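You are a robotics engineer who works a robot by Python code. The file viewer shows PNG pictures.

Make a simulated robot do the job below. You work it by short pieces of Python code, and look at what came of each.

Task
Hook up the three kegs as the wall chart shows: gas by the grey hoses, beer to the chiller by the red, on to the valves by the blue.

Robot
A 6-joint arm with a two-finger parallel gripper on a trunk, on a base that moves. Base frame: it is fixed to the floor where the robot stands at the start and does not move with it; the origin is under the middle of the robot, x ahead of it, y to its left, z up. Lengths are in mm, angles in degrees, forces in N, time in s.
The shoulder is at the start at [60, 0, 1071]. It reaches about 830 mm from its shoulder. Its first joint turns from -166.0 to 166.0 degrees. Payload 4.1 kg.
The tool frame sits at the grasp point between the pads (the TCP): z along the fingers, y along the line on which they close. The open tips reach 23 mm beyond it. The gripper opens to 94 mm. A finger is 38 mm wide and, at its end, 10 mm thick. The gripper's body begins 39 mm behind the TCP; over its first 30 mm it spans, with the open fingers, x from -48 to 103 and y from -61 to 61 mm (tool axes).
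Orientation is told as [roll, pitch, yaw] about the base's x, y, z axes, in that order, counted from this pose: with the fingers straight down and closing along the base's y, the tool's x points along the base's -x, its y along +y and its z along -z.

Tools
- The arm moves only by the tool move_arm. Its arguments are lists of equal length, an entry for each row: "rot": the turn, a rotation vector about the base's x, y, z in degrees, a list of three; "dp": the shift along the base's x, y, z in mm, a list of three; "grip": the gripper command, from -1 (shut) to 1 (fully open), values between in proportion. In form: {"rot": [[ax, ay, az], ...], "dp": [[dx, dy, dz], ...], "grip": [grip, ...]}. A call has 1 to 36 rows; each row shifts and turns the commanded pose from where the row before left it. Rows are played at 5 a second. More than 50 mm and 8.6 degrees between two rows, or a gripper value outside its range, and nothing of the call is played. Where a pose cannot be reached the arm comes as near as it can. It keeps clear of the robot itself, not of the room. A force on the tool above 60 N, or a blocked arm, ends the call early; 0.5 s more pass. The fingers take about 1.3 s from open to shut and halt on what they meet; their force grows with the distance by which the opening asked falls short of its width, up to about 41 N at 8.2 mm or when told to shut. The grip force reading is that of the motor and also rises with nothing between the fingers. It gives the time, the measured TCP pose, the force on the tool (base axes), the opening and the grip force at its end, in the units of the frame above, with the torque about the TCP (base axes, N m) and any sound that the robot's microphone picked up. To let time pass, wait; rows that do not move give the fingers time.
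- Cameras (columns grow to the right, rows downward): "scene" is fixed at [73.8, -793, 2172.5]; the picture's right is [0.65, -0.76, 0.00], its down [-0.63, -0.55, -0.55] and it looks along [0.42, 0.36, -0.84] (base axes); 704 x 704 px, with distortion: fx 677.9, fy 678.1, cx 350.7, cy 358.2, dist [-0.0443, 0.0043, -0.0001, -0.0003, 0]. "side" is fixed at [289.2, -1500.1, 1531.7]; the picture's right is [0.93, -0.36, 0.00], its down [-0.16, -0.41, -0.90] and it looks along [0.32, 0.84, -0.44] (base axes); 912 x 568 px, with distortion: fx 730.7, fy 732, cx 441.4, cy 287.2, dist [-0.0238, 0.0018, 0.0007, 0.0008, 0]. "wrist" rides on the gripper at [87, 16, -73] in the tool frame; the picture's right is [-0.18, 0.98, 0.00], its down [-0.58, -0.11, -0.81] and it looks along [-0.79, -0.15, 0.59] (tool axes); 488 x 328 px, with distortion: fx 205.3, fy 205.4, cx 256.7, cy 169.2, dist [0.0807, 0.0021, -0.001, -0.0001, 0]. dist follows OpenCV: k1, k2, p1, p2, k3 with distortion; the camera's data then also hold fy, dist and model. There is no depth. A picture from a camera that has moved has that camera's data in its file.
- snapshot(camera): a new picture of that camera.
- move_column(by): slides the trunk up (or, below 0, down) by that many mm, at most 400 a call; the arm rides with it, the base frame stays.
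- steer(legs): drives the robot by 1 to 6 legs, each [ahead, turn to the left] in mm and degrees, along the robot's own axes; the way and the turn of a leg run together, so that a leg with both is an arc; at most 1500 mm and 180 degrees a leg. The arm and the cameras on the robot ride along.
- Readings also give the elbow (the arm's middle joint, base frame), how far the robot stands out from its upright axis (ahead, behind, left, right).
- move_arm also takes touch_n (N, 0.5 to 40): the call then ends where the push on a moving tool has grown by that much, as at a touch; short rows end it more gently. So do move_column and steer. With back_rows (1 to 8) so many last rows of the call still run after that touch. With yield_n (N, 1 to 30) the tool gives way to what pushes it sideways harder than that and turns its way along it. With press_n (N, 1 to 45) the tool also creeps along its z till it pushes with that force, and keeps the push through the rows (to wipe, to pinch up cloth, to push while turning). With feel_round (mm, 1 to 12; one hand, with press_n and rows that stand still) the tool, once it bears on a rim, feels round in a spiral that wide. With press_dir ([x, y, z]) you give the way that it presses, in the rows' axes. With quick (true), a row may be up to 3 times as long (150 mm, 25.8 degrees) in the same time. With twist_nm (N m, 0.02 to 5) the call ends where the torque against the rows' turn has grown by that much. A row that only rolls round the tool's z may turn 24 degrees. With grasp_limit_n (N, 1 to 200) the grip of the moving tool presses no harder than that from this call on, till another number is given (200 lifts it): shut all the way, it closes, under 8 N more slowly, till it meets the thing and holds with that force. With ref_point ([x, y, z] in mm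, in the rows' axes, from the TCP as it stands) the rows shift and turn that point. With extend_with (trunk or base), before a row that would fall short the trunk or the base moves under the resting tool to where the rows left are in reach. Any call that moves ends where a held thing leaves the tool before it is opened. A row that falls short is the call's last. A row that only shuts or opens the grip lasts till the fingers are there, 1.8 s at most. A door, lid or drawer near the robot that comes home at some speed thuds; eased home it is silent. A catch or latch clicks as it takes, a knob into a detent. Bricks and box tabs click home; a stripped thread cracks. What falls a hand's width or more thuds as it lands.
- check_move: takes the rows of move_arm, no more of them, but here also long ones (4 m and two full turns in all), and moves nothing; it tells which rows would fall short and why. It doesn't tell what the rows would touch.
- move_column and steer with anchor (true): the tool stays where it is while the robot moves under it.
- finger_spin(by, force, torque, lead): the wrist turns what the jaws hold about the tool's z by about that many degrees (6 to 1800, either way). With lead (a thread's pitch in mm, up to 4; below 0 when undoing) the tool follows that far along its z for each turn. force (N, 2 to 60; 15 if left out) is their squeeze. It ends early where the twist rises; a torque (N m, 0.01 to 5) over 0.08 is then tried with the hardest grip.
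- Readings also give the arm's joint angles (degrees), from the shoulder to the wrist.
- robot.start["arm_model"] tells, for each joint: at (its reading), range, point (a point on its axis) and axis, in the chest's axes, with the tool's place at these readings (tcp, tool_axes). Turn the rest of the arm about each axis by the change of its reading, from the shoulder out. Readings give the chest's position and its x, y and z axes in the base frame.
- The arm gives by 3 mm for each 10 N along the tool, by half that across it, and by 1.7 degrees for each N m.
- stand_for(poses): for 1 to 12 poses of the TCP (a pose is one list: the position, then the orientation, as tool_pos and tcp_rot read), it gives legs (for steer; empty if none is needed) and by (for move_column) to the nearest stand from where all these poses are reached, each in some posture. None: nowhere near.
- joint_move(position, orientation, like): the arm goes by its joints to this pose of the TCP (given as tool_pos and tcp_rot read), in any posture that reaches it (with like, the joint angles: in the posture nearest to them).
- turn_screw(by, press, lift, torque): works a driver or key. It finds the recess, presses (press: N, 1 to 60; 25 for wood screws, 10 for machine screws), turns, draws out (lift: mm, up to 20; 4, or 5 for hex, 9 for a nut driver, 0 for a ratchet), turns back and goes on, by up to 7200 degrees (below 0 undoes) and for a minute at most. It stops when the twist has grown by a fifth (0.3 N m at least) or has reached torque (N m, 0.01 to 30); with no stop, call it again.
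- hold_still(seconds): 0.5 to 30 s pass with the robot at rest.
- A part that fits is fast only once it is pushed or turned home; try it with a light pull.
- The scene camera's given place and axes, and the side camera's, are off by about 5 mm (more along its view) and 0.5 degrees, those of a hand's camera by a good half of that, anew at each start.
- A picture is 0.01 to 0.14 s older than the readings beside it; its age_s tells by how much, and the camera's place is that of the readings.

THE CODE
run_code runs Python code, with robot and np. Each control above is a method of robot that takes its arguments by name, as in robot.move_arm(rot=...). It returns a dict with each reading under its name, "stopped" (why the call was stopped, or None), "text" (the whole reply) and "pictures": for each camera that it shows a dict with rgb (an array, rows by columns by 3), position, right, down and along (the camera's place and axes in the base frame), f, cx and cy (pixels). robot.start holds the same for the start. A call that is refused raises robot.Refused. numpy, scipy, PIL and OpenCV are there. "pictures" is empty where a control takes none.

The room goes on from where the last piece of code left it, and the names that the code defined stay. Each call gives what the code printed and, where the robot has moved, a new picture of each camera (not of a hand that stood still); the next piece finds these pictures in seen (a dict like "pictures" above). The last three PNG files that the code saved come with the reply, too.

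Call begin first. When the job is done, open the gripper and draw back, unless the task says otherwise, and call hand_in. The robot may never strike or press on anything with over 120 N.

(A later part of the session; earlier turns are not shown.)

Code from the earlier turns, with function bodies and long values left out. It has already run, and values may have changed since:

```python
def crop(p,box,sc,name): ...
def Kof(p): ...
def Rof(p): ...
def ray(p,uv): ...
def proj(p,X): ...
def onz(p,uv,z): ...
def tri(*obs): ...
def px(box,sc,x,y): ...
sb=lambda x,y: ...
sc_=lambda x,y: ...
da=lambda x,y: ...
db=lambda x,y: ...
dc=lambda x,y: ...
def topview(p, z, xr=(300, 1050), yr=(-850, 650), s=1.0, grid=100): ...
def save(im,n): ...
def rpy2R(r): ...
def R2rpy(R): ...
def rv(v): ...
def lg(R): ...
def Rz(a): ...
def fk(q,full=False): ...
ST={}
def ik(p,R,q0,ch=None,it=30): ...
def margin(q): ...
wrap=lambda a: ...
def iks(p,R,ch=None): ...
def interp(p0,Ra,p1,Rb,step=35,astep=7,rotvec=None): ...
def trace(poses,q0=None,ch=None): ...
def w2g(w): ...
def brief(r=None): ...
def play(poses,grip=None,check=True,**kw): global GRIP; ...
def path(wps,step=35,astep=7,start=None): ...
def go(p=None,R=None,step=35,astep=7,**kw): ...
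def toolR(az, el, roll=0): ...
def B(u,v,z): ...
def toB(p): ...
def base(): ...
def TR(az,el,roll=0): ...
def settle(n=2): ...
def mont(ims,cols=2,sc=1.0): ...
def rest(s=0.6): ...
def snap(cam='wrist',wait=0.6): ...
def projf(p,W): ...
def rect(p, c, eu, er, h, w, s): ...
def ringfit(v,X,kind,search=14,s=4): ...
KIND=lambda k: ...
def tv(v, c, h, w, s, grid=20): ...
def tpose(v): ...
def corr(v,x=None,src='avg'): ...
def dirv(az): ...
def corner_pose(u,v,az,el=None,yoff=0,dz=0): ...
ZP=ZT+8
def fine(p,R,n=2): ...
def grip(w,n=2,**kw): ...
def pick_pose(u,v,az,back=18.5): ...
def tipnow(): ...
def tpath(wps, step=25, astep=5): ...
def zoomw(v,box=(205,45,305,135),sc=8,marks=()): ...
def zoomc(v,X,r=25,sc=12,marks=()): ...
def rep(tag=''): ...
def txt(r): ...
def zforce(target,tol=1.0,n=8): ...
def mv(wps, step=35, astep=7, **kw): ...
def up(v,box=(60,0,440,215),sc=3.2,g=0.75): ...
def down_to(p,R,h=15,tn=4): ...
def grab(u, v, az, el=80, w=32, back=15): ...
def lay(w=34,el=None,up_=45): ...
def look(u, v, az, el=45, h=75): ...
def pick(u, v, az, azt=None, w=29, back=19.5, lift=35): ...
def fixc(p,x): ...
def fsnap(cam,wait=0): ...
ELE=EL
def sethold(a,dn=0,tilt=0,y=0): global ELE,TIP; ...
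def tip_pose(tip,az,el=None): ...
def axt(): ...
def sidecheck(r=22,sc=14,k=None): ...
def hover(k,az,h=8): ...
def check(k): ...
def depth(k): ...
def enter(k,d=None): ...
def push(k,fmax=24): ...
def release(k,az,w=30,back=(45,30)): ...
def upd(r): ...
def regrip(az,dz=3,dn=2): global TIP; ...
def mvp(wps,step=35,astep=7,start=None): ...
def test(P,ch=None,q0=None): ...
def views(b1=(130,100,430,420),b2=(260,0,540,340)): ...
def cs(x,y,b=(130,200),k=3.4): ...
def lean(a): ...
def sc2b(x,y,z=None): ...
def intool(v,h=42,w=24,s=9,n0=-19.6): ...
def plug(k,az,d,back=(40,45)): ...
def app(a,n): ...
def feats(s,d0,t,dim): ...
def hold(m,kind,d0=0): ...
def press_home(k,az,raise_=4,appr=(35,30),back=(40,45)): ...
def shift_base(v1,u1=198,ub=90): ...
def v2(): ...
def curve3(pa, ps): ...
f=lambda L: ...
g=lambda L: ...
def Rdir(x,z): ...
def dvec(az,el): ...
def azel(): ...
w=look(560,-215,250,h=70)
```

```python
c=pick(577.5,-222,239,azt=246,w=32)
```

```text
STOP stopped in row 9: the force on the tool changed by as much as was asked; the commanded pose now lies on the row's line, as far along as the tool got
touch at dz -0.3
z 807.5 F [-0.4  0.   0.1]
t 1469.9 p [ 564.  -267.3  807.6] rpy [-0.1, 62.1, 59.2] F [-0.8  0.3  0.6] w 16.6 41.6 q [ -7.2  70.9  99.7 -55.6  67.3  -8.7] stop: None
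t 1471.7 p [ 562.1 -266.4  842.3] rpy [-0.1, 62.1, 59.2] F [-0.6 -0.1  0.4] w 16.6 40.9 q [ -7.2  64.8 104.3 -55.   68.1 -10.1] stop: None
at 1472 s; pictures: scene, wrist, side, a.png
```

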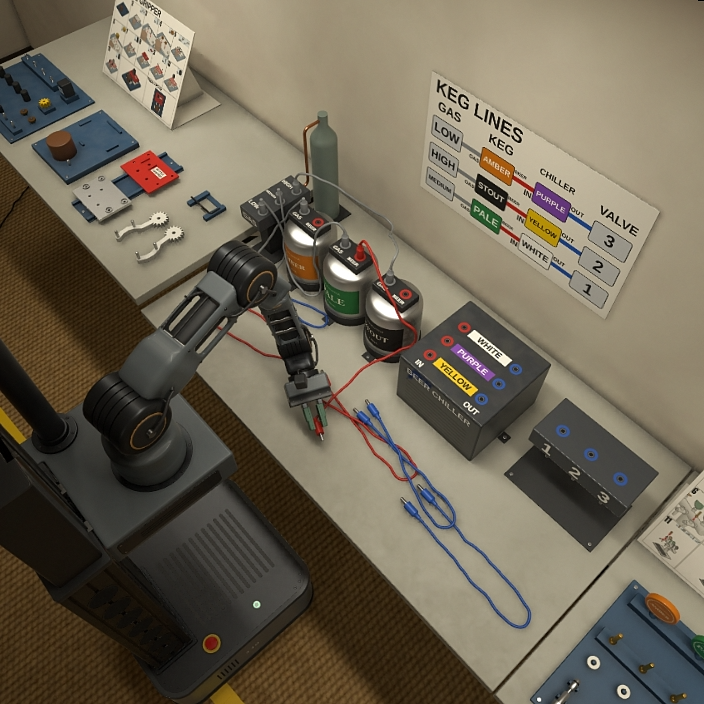

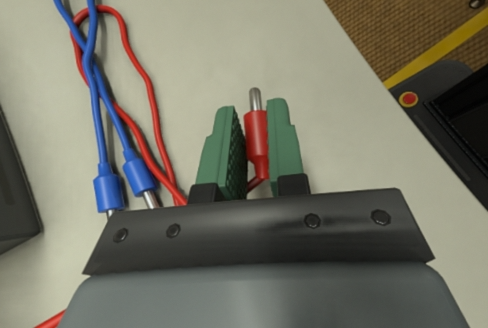

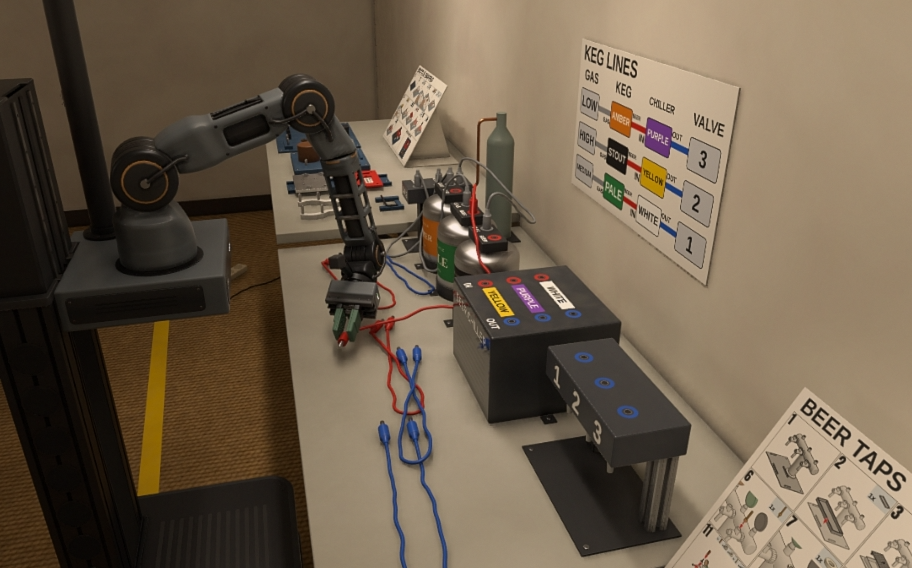

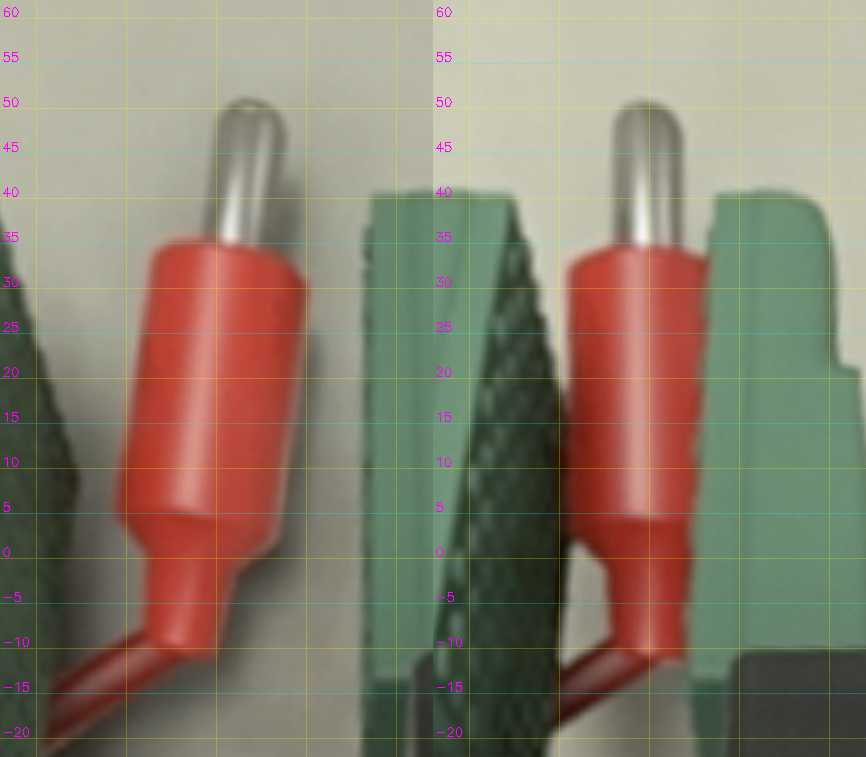

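```python
sethold(49.7,0.3,0.2)
P=tpath([((600,-240,930),225,50),((720,-240,1020),190,90),((850,-240,1030),170,90+ELE),((945,-255,1020),166,90+ELE),((953,-291,990),166,90+ELE)],step=15,astep=4)
test(P)
play(P,touch_n=5);d=hover('Wi',166);views((280,200,560,480),(380,130,680,400))
```

```text
err 0.0 marg [147.6  56.5  41.1 111.9  47.8 140.4] jump 6.0 end [15.3 59.3 51.   1.  41.5 -2. ]
tip [ 953.3 -291.4  956.9] ring [ 953.7 -291.6  949.7] fit 0.93 0.06 [13.7  7.9] ring-tip [ 0.4 -0.3 -7.3] F [ 0.6 -0.   0. ]
at 1499 s; pictures: scene, wrist, side, a.png, b.png, c.png
```

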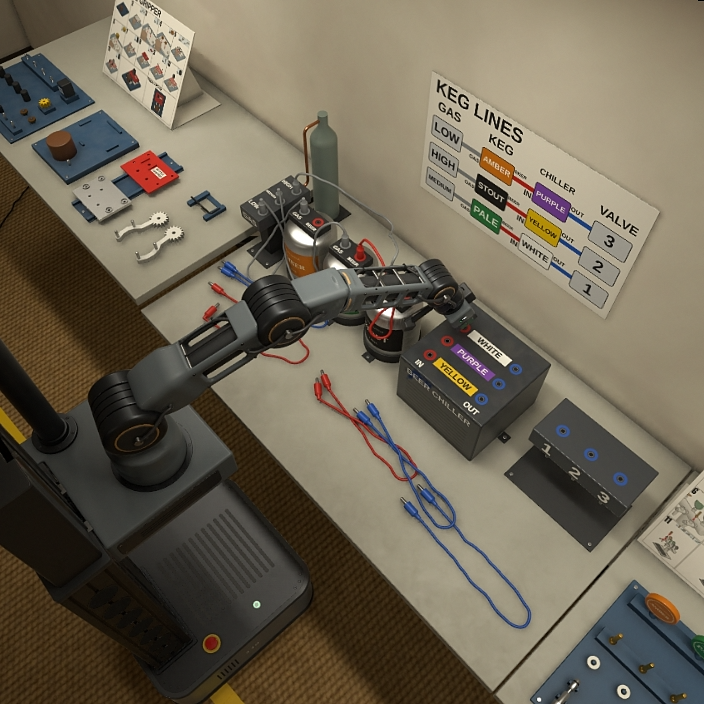

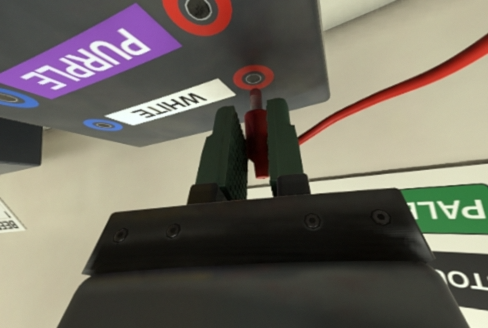

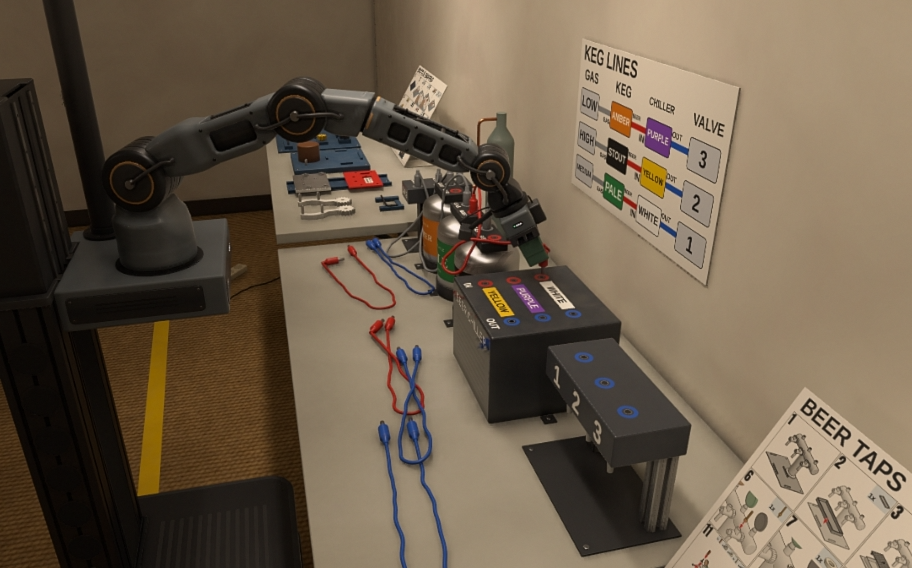

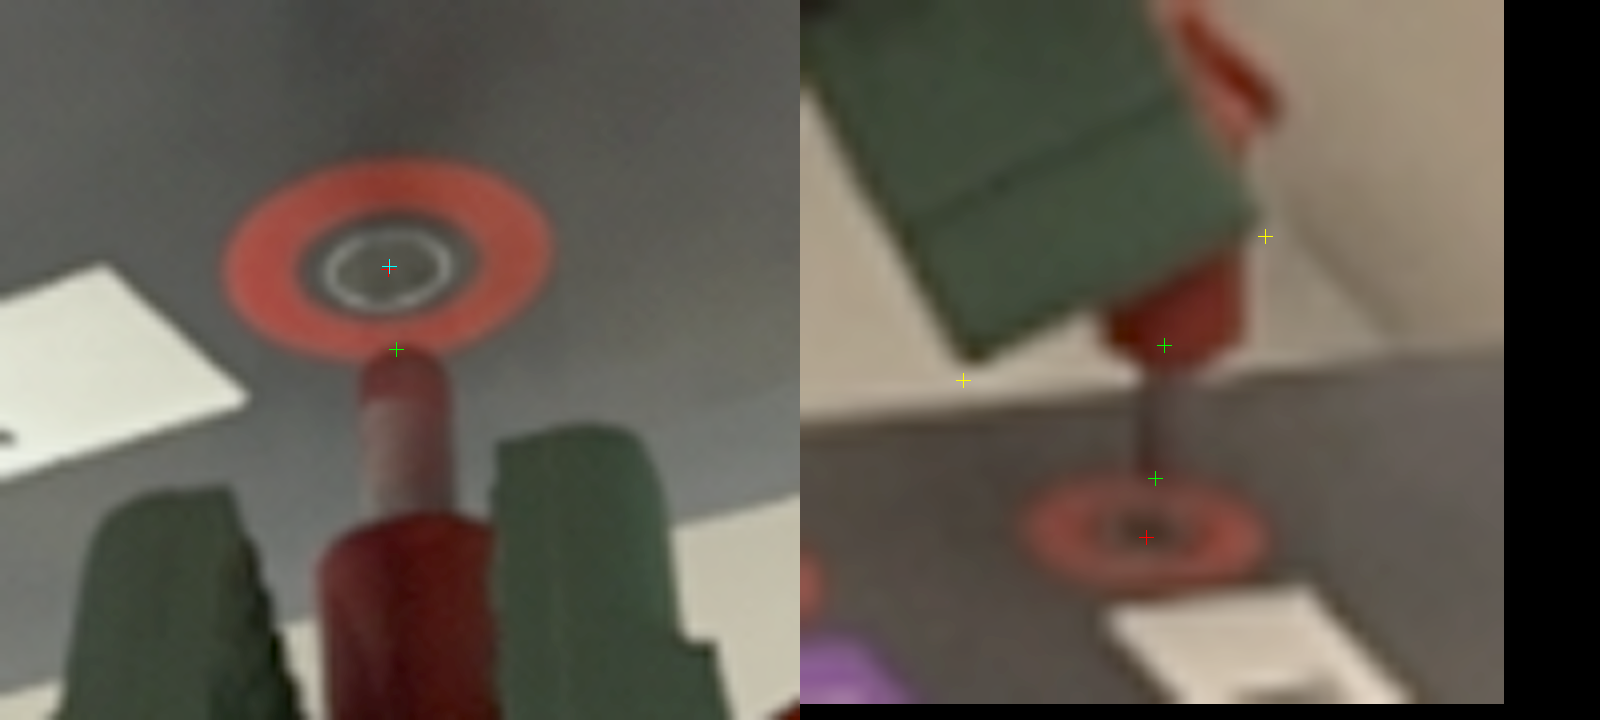

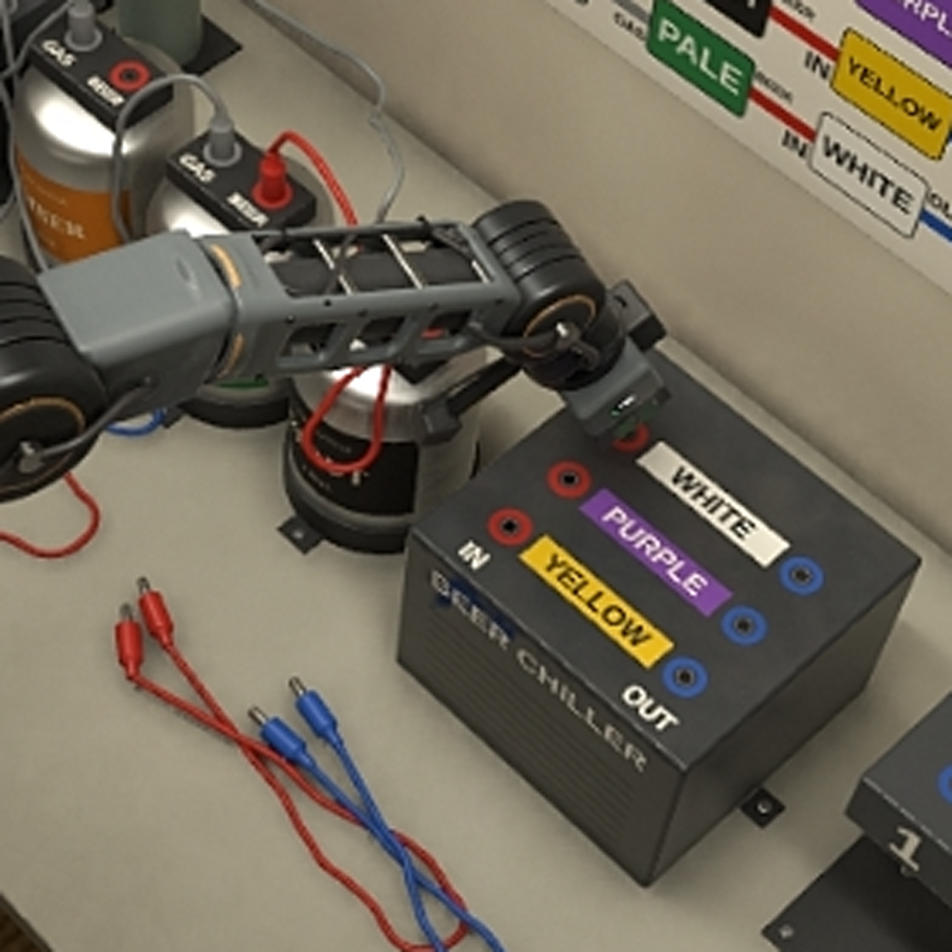

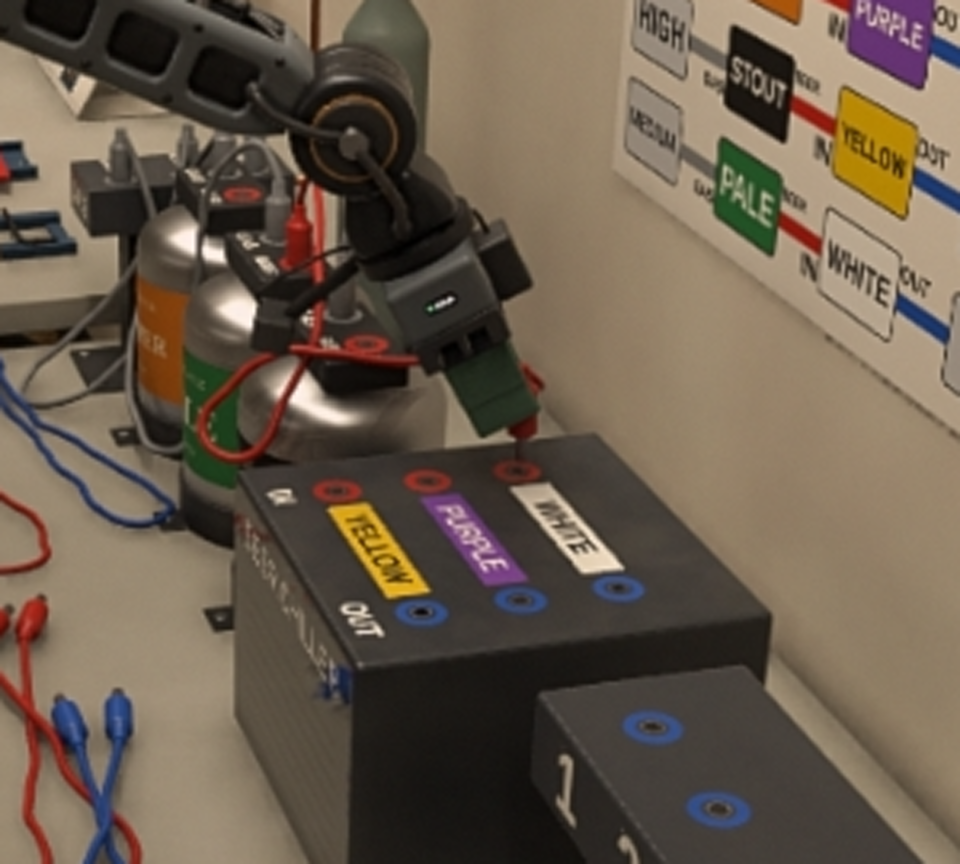

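```python
v=snap();save(mont([intool(c),intool(v)],2),'a.png')
```

```text
at 1499 s; pictures: scene, wrist, side, a.png
```

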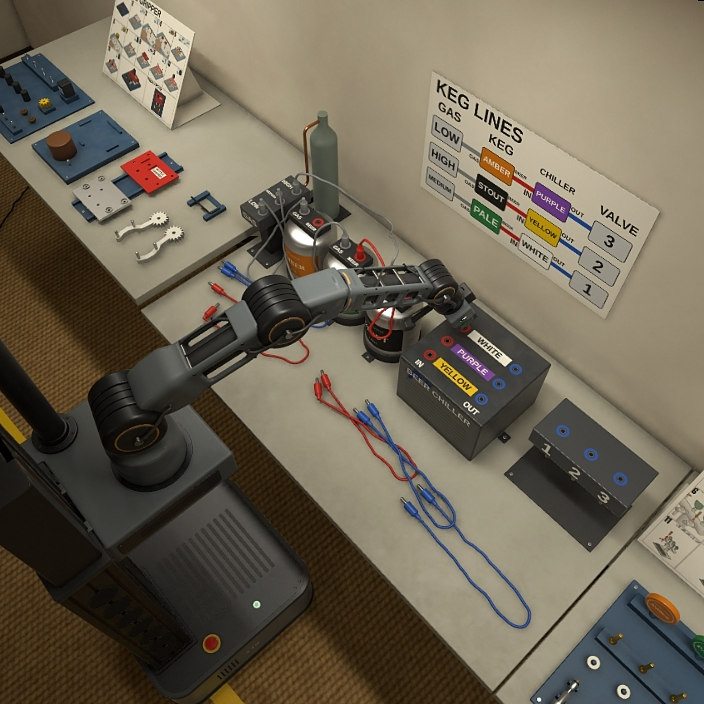

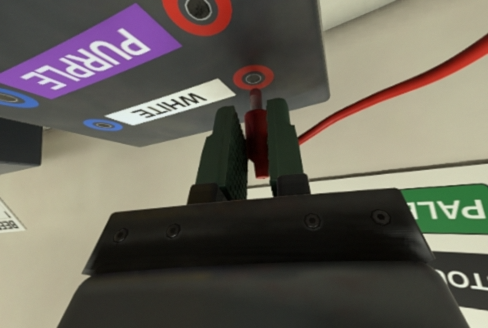

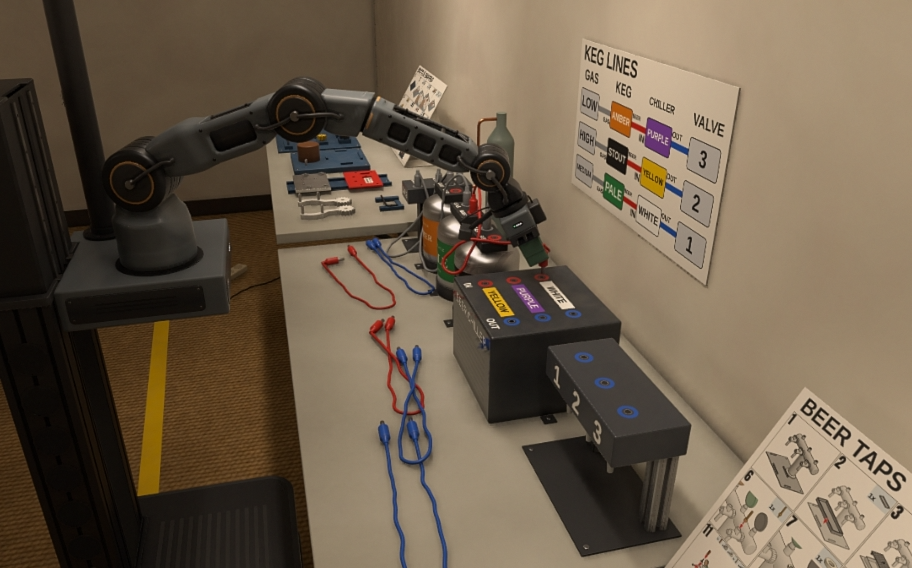

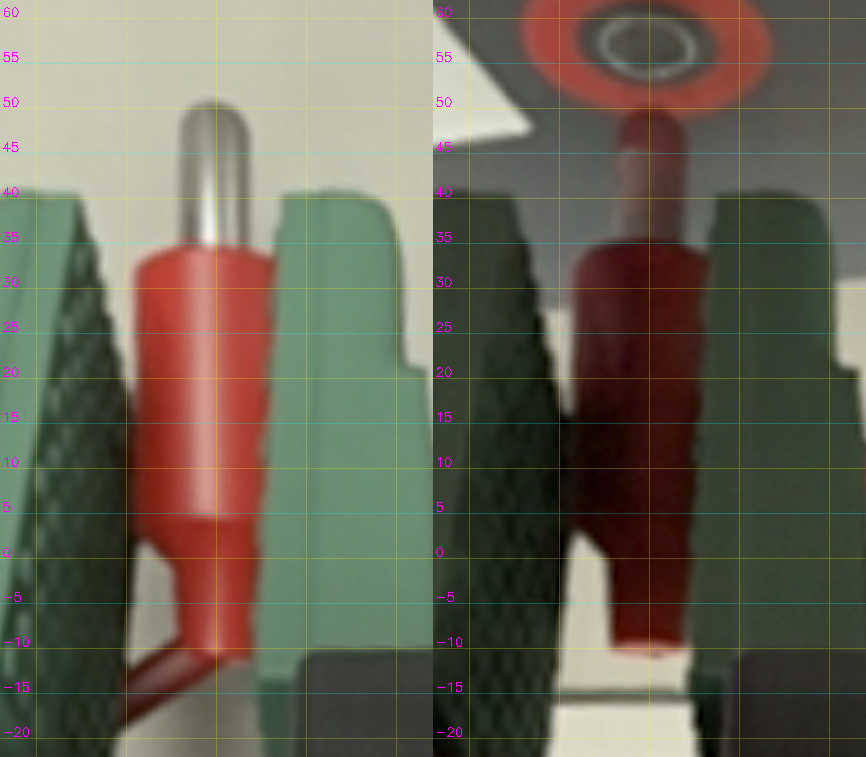

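```python
hold([50.2,35.4,5.3,-10.6],'r',d0=0.5)
d=hover('Wi',166)
ok=plug('Wi',166,d-dirv(166)*0.6-ST['R'][:,1]*0.4);print(ok)
```

```text
s,d0,tilt [ 3.   0.6 -2. ] tip a,dn 50.2 -1.1 res [ 0.4 -0.9  0.6 -0.1  0.1]
tip [ 951.7 -291.5  956.3] ring [ 953.6 -291.9  949.7] fit 0.88 0.04 [13.7  7.9] ring-tip [ 1.9 -0.4 -6.6] F [ 0.   0.7 -0.1]
STOP stopped in row 9: the force on the tool changed by as much as was asked; the commanded pose now lies on the row's line, as far along as the tool got
entered -0.7 tip [ 954.1 -292.7  950.4] F [-0.3  0.8  0.9] T [0.05, -0.06, 0.07] w 16.6  {}
tip [ 953.2 -292.5  949.8] ring [ 953.6 -292.8  949.7] fit 0.83 0.09 [13.8  7.9] ring-tip [ 0.4 -0.3 -0.1] F [-0.2  0.3  0.6]
False
at 1507 s; pictures: scene, wrist, side, a.png
```

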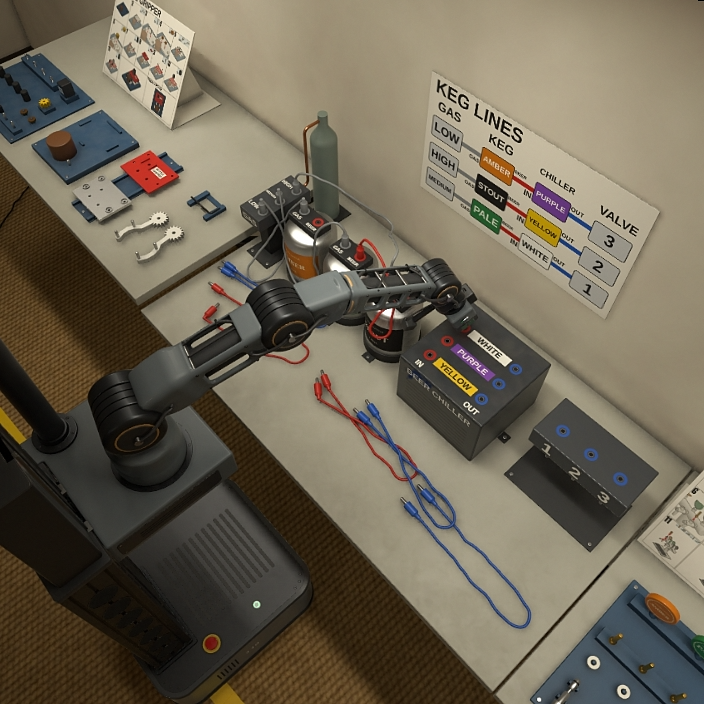

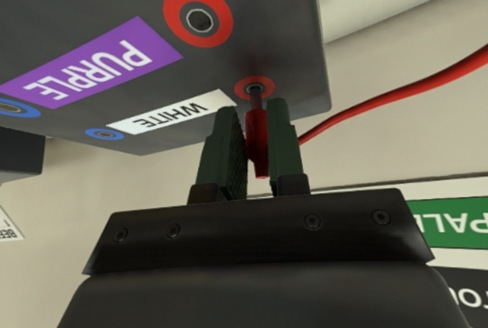

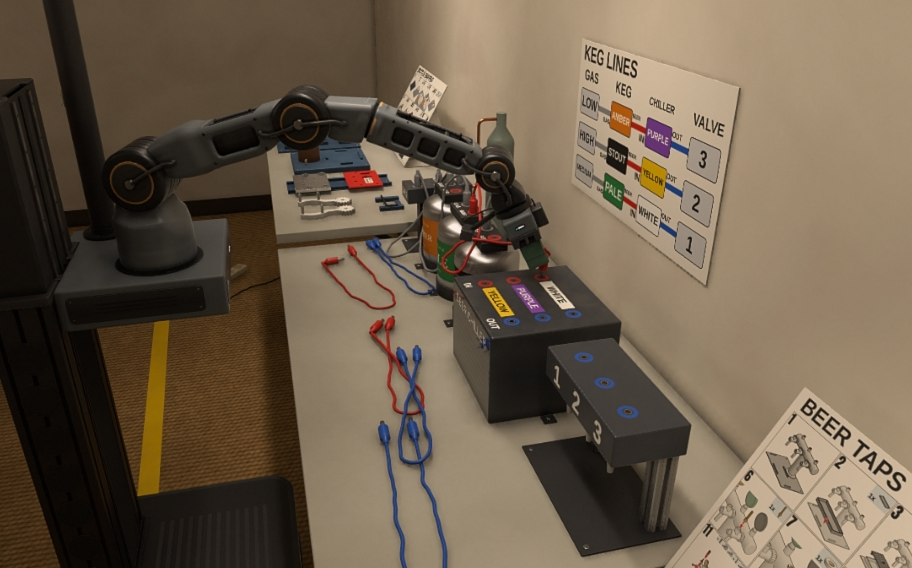

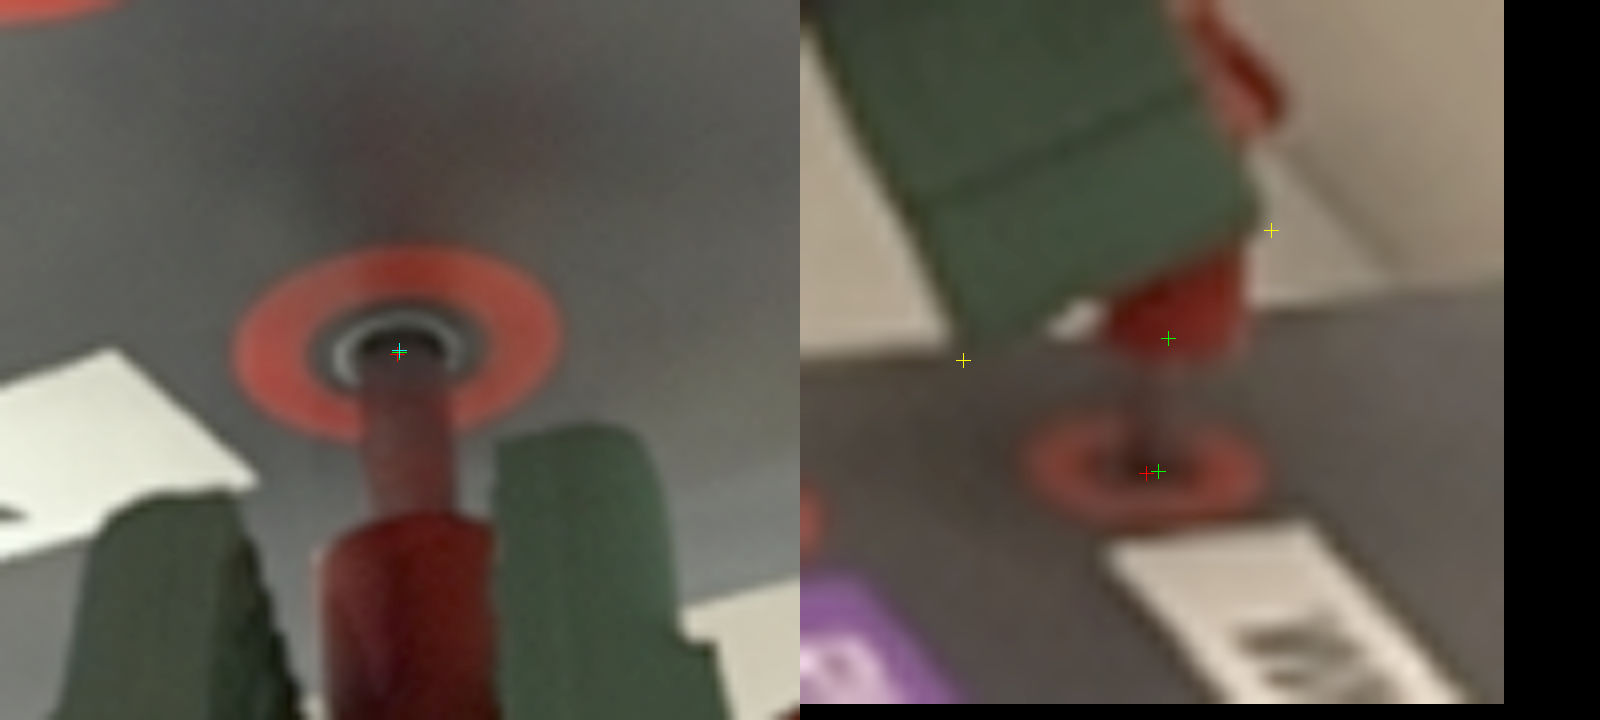

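```python
go(ST['p']+[0,0,3])
ok=plug('Wi',166,dirv(166)*1.2-ST['R'][:,1]*0.5);print(ok)
```

```text
entered 4.3 tip [ 952.6 -291.9  945.4] F [-1.8  1.1  1.2] T [0.09, 0.05, 0.05] w 16.6  {}
  d 5.1 F [-1.9  1.2  5.1]   d 7.9 F [-2.2  1.8  3. ]   d 10.5 F [-2.7  1.1  3.2]   d 11.0 F [-4.   1.8  5.9]   d 11.7 F [-3.   2.   7.7]   d 11.5 F [-3.7  2.1 10. ]   d 13.2 F [-2.1  1.5 11.2]   d 13.3 F [-1.   2.  12.6] [heard snap ]   d 17.7 F [-2.4  1.  10.1] snap
pushed 16.5 heard True tip [ 953.  -291.5  933.1] F [-1.5  2.2 16.1] T [0.01, -0.18, 0.04] w 16.6  {}
pull 18.0 tip [ 953.6 -292.7  931.7] F [ 4.5 -0.3 -5.7] T [0.04, -0.11, 0.05] w 16.6  {}
clear tip [ 914.3 -283.   975.7] F [-0.5 -0.4 -0.6] T [-0.01, -0.01, 0.0] w 30.5  {}
True
at 1529 s; pictures: scene, wrist, side, b.png
```

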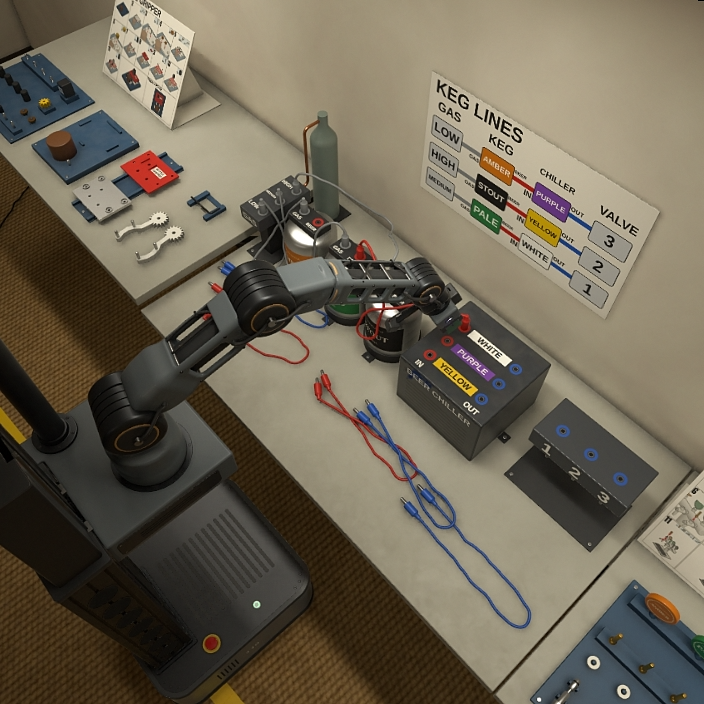

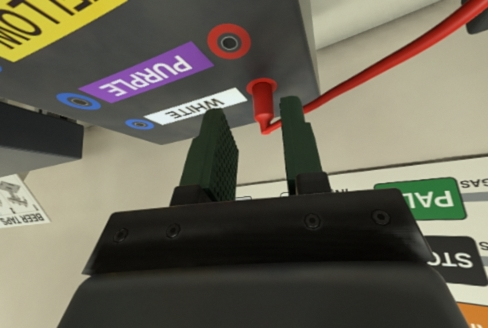

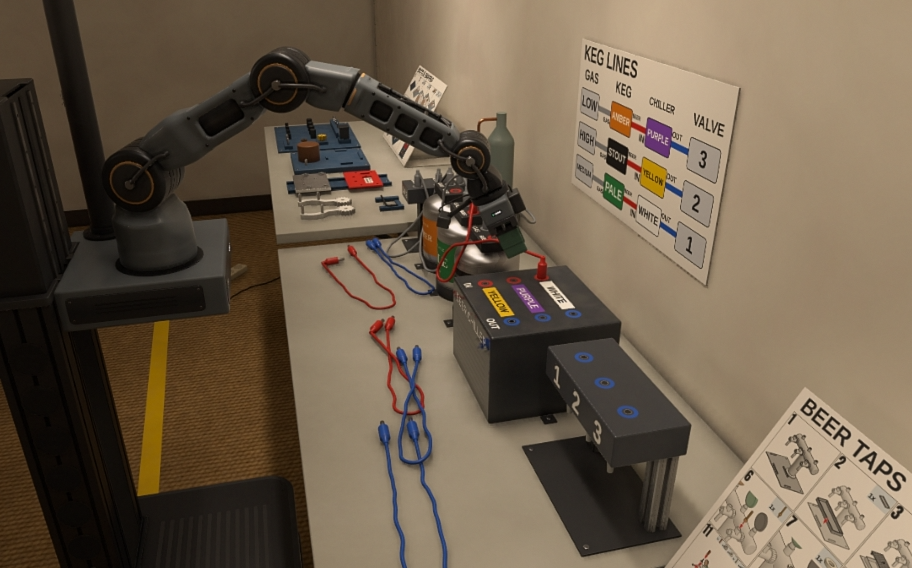

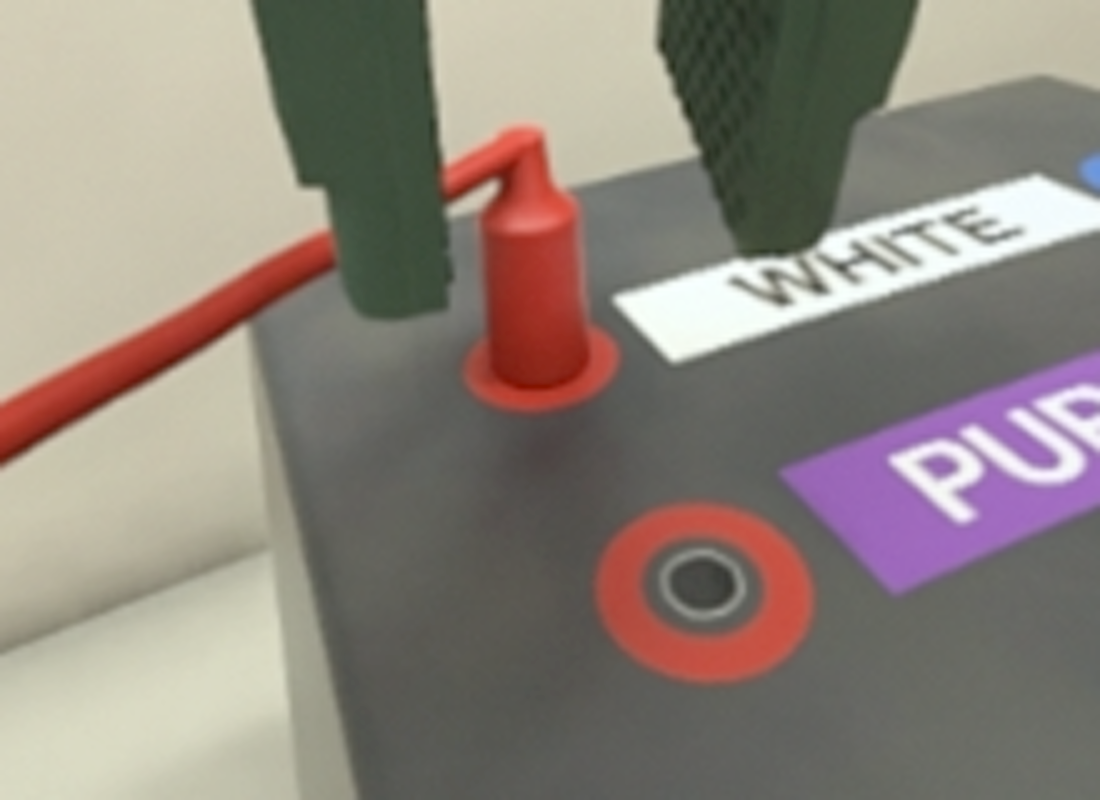

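```python
press_home('Wi',175)
mv([((860,-300,1090),175,112),((680,-200,1100),170,100),((600,100,1000),120,70)],grip=1,touch_n=5)
w=look(660,290,95,h=75);save(tv(w,(650,270,ZP),90,90,5,10),'c.png')
```

```text
held tip [ 955.1 -292.8  931.2] F [-1.7  1.6  0.4] T [0.1, 0.0, 0.1] w 15.8  {}
  d 18.4 F 3.7  d 18.4 F 6.0  d 18.6 F 9.3  d 18.5 F 10.4  d 18.6 F 11.1  d 18.6 F 12.5  d 18.6 F 14.3  d 18.6 F 19.2
moved 0.1
at 1576 s; pictures: scene, wrist, side, b.png, a.png, c.png
```

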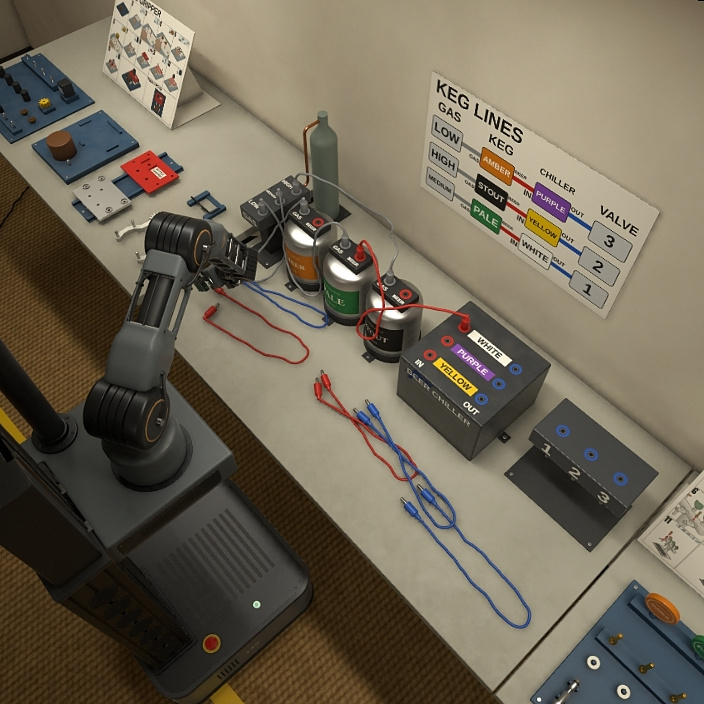

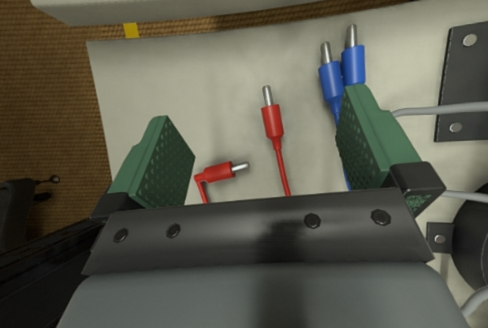

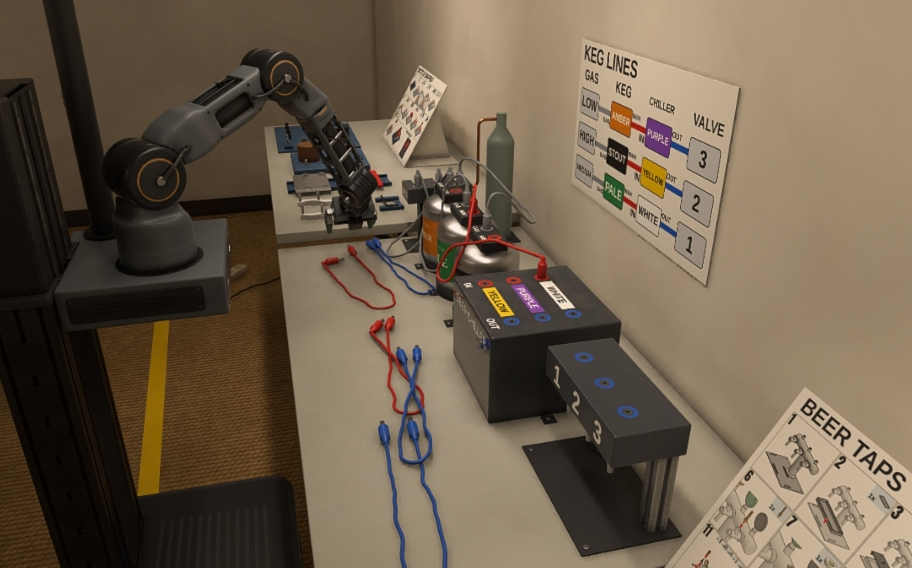

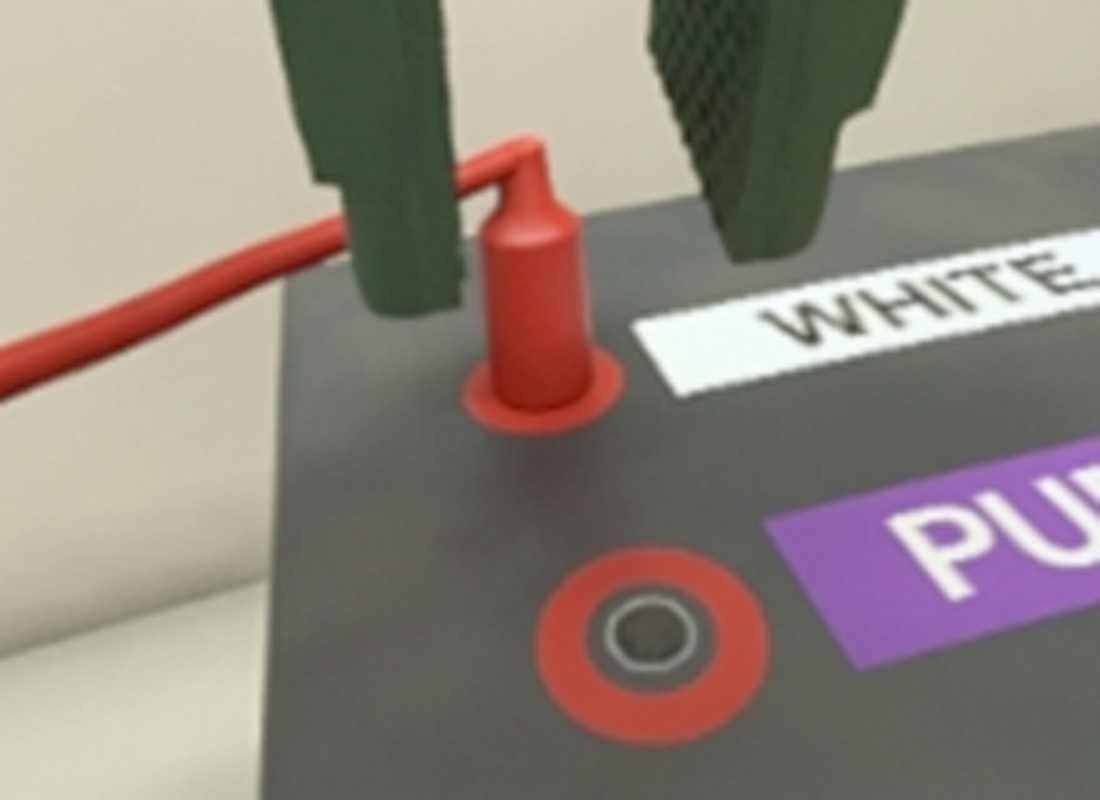

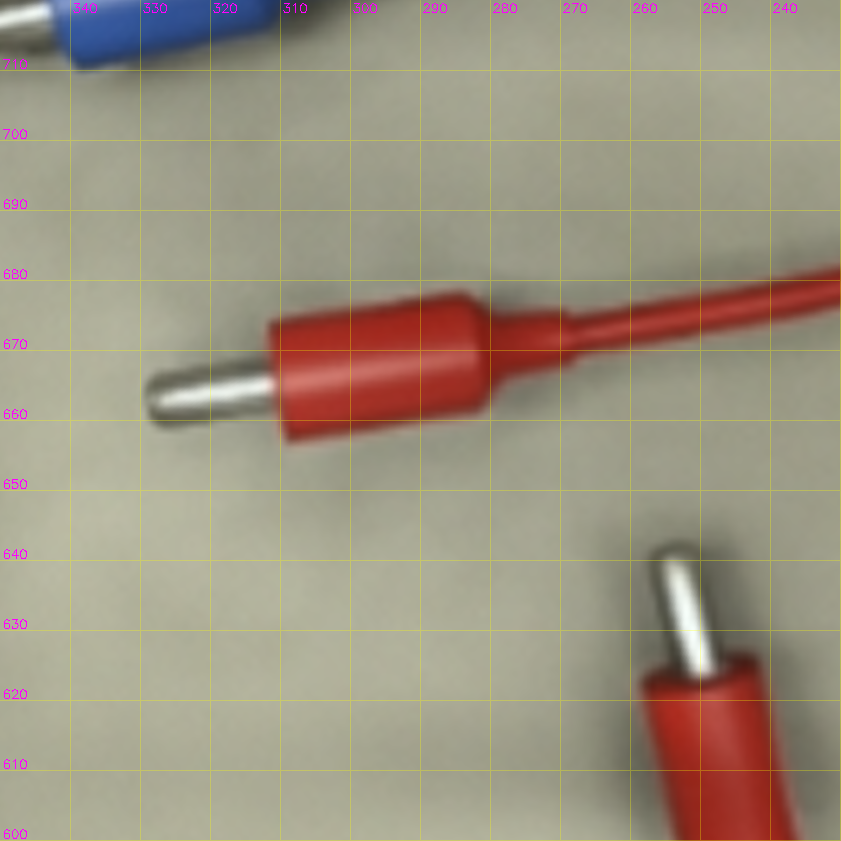

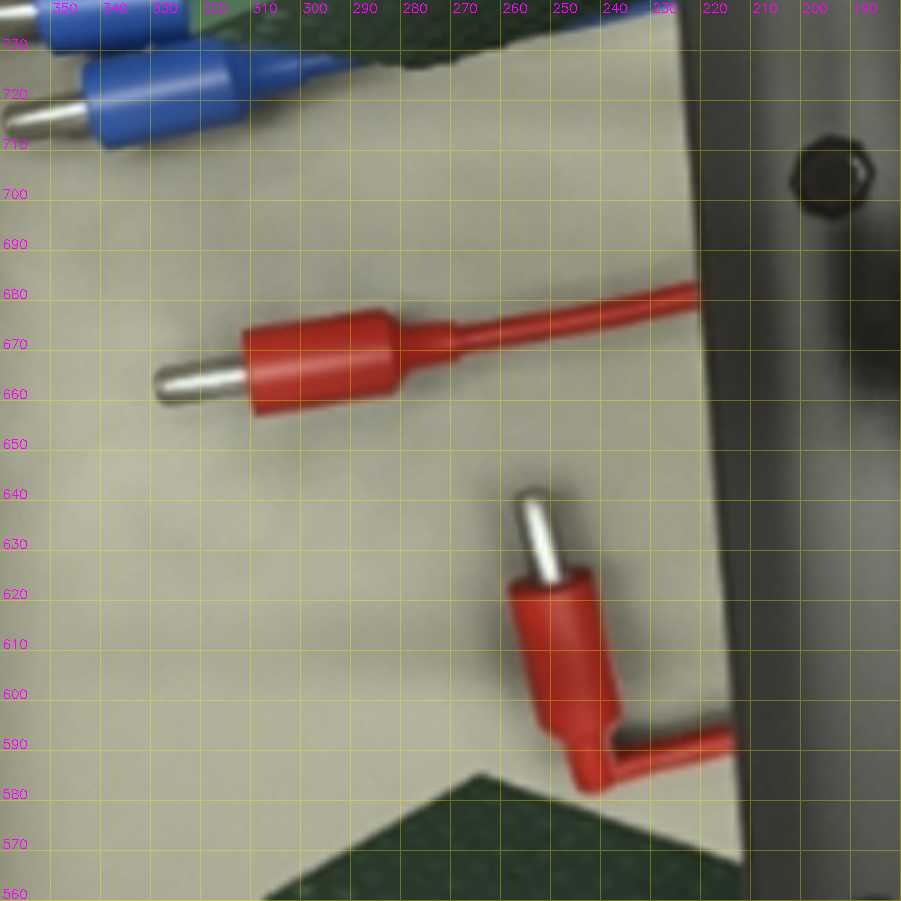

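```python
c=pick(665.6,310.3,98.7,w=28)
```

```text
z 806.8 F [-0.4 -1.2  4.1]
t 1583.0 p [700.7 194.2 806.7] rpy [0.0, 62.0, -87.9] F [ 0.  -0.3  3.9] w 16.0 41.1 q [-27.6  78.   76.5  93.3  57.2  29.1] stop: None
t 1585.0 p [700.2 194.5 840.5] rpy [0.1, 62.1, -87.9] F [ 0.2  0.5 -0.7] w 15.6 41.4 q [-27.6  72.1  81.5  92.8  57.1  30.2] stop: None
at 1585 s; pictures: scene, wrist, side, a.png
```

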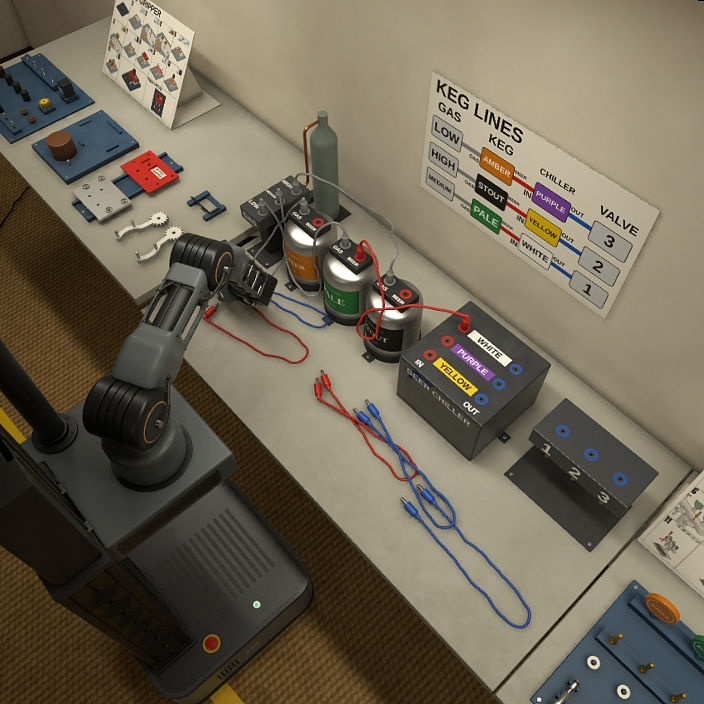

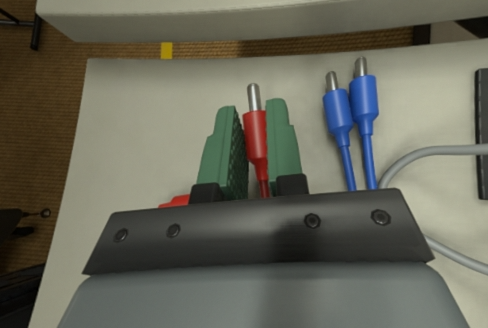

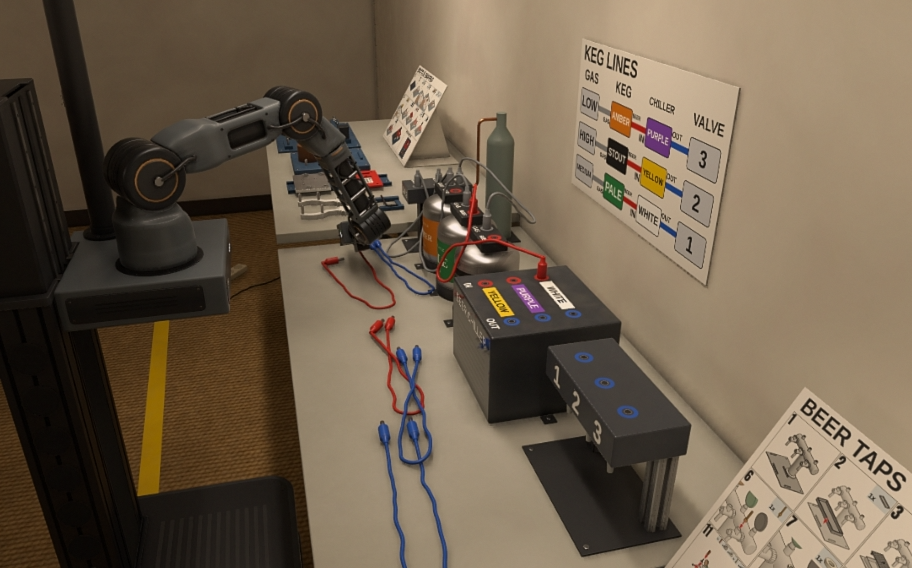

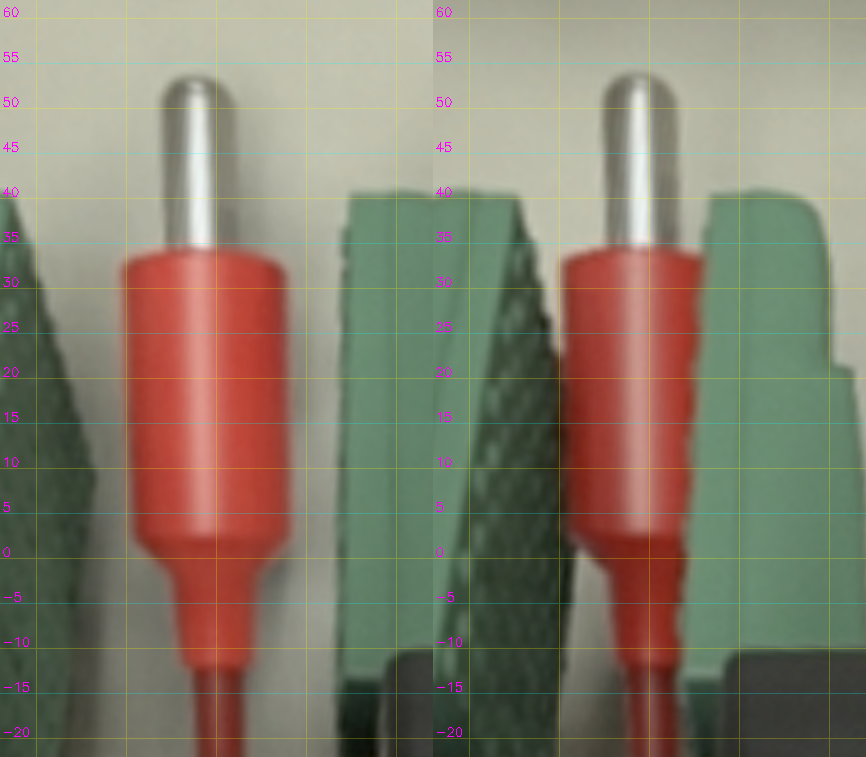

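```python
hold([53.9,34.5,2.5,-12.2],'r',d0=1.5)
P=tpath([((660,280,930),115,45),((700,200,1040),160,90),((820,160,1070),190,90+ELE),((904,153,1040),193,90+ELE)],step=15,astep=4)
test(P)
play(P,touch_n=5);d=hover('Ab',193);views((140,150,460,450),(240,50,560,400))
```

```text
s,d0,tilt [1.6 1.5 8.6] tip a,dn 48.2 8.6 res [-0.2  0.4 -0.5  0.3  0. ]
err 0.0 marg [130.5  48.4  57.1  75.8  45.9 110.7] jump 5.0 end [-23.4  46.1  69.2 -12.7  29.1  19.4]
tip [904.6 152.9 986.5] ring [904.1 152.  980. ] fit 0.92 0.09 [13.5  7.8] ring-tip [-0.5 -0.8 -6.5] F [0.2 0.3 1.2]
at 1610 s; pictures: scene, wrist, side, a.png, b.png, c.png
```

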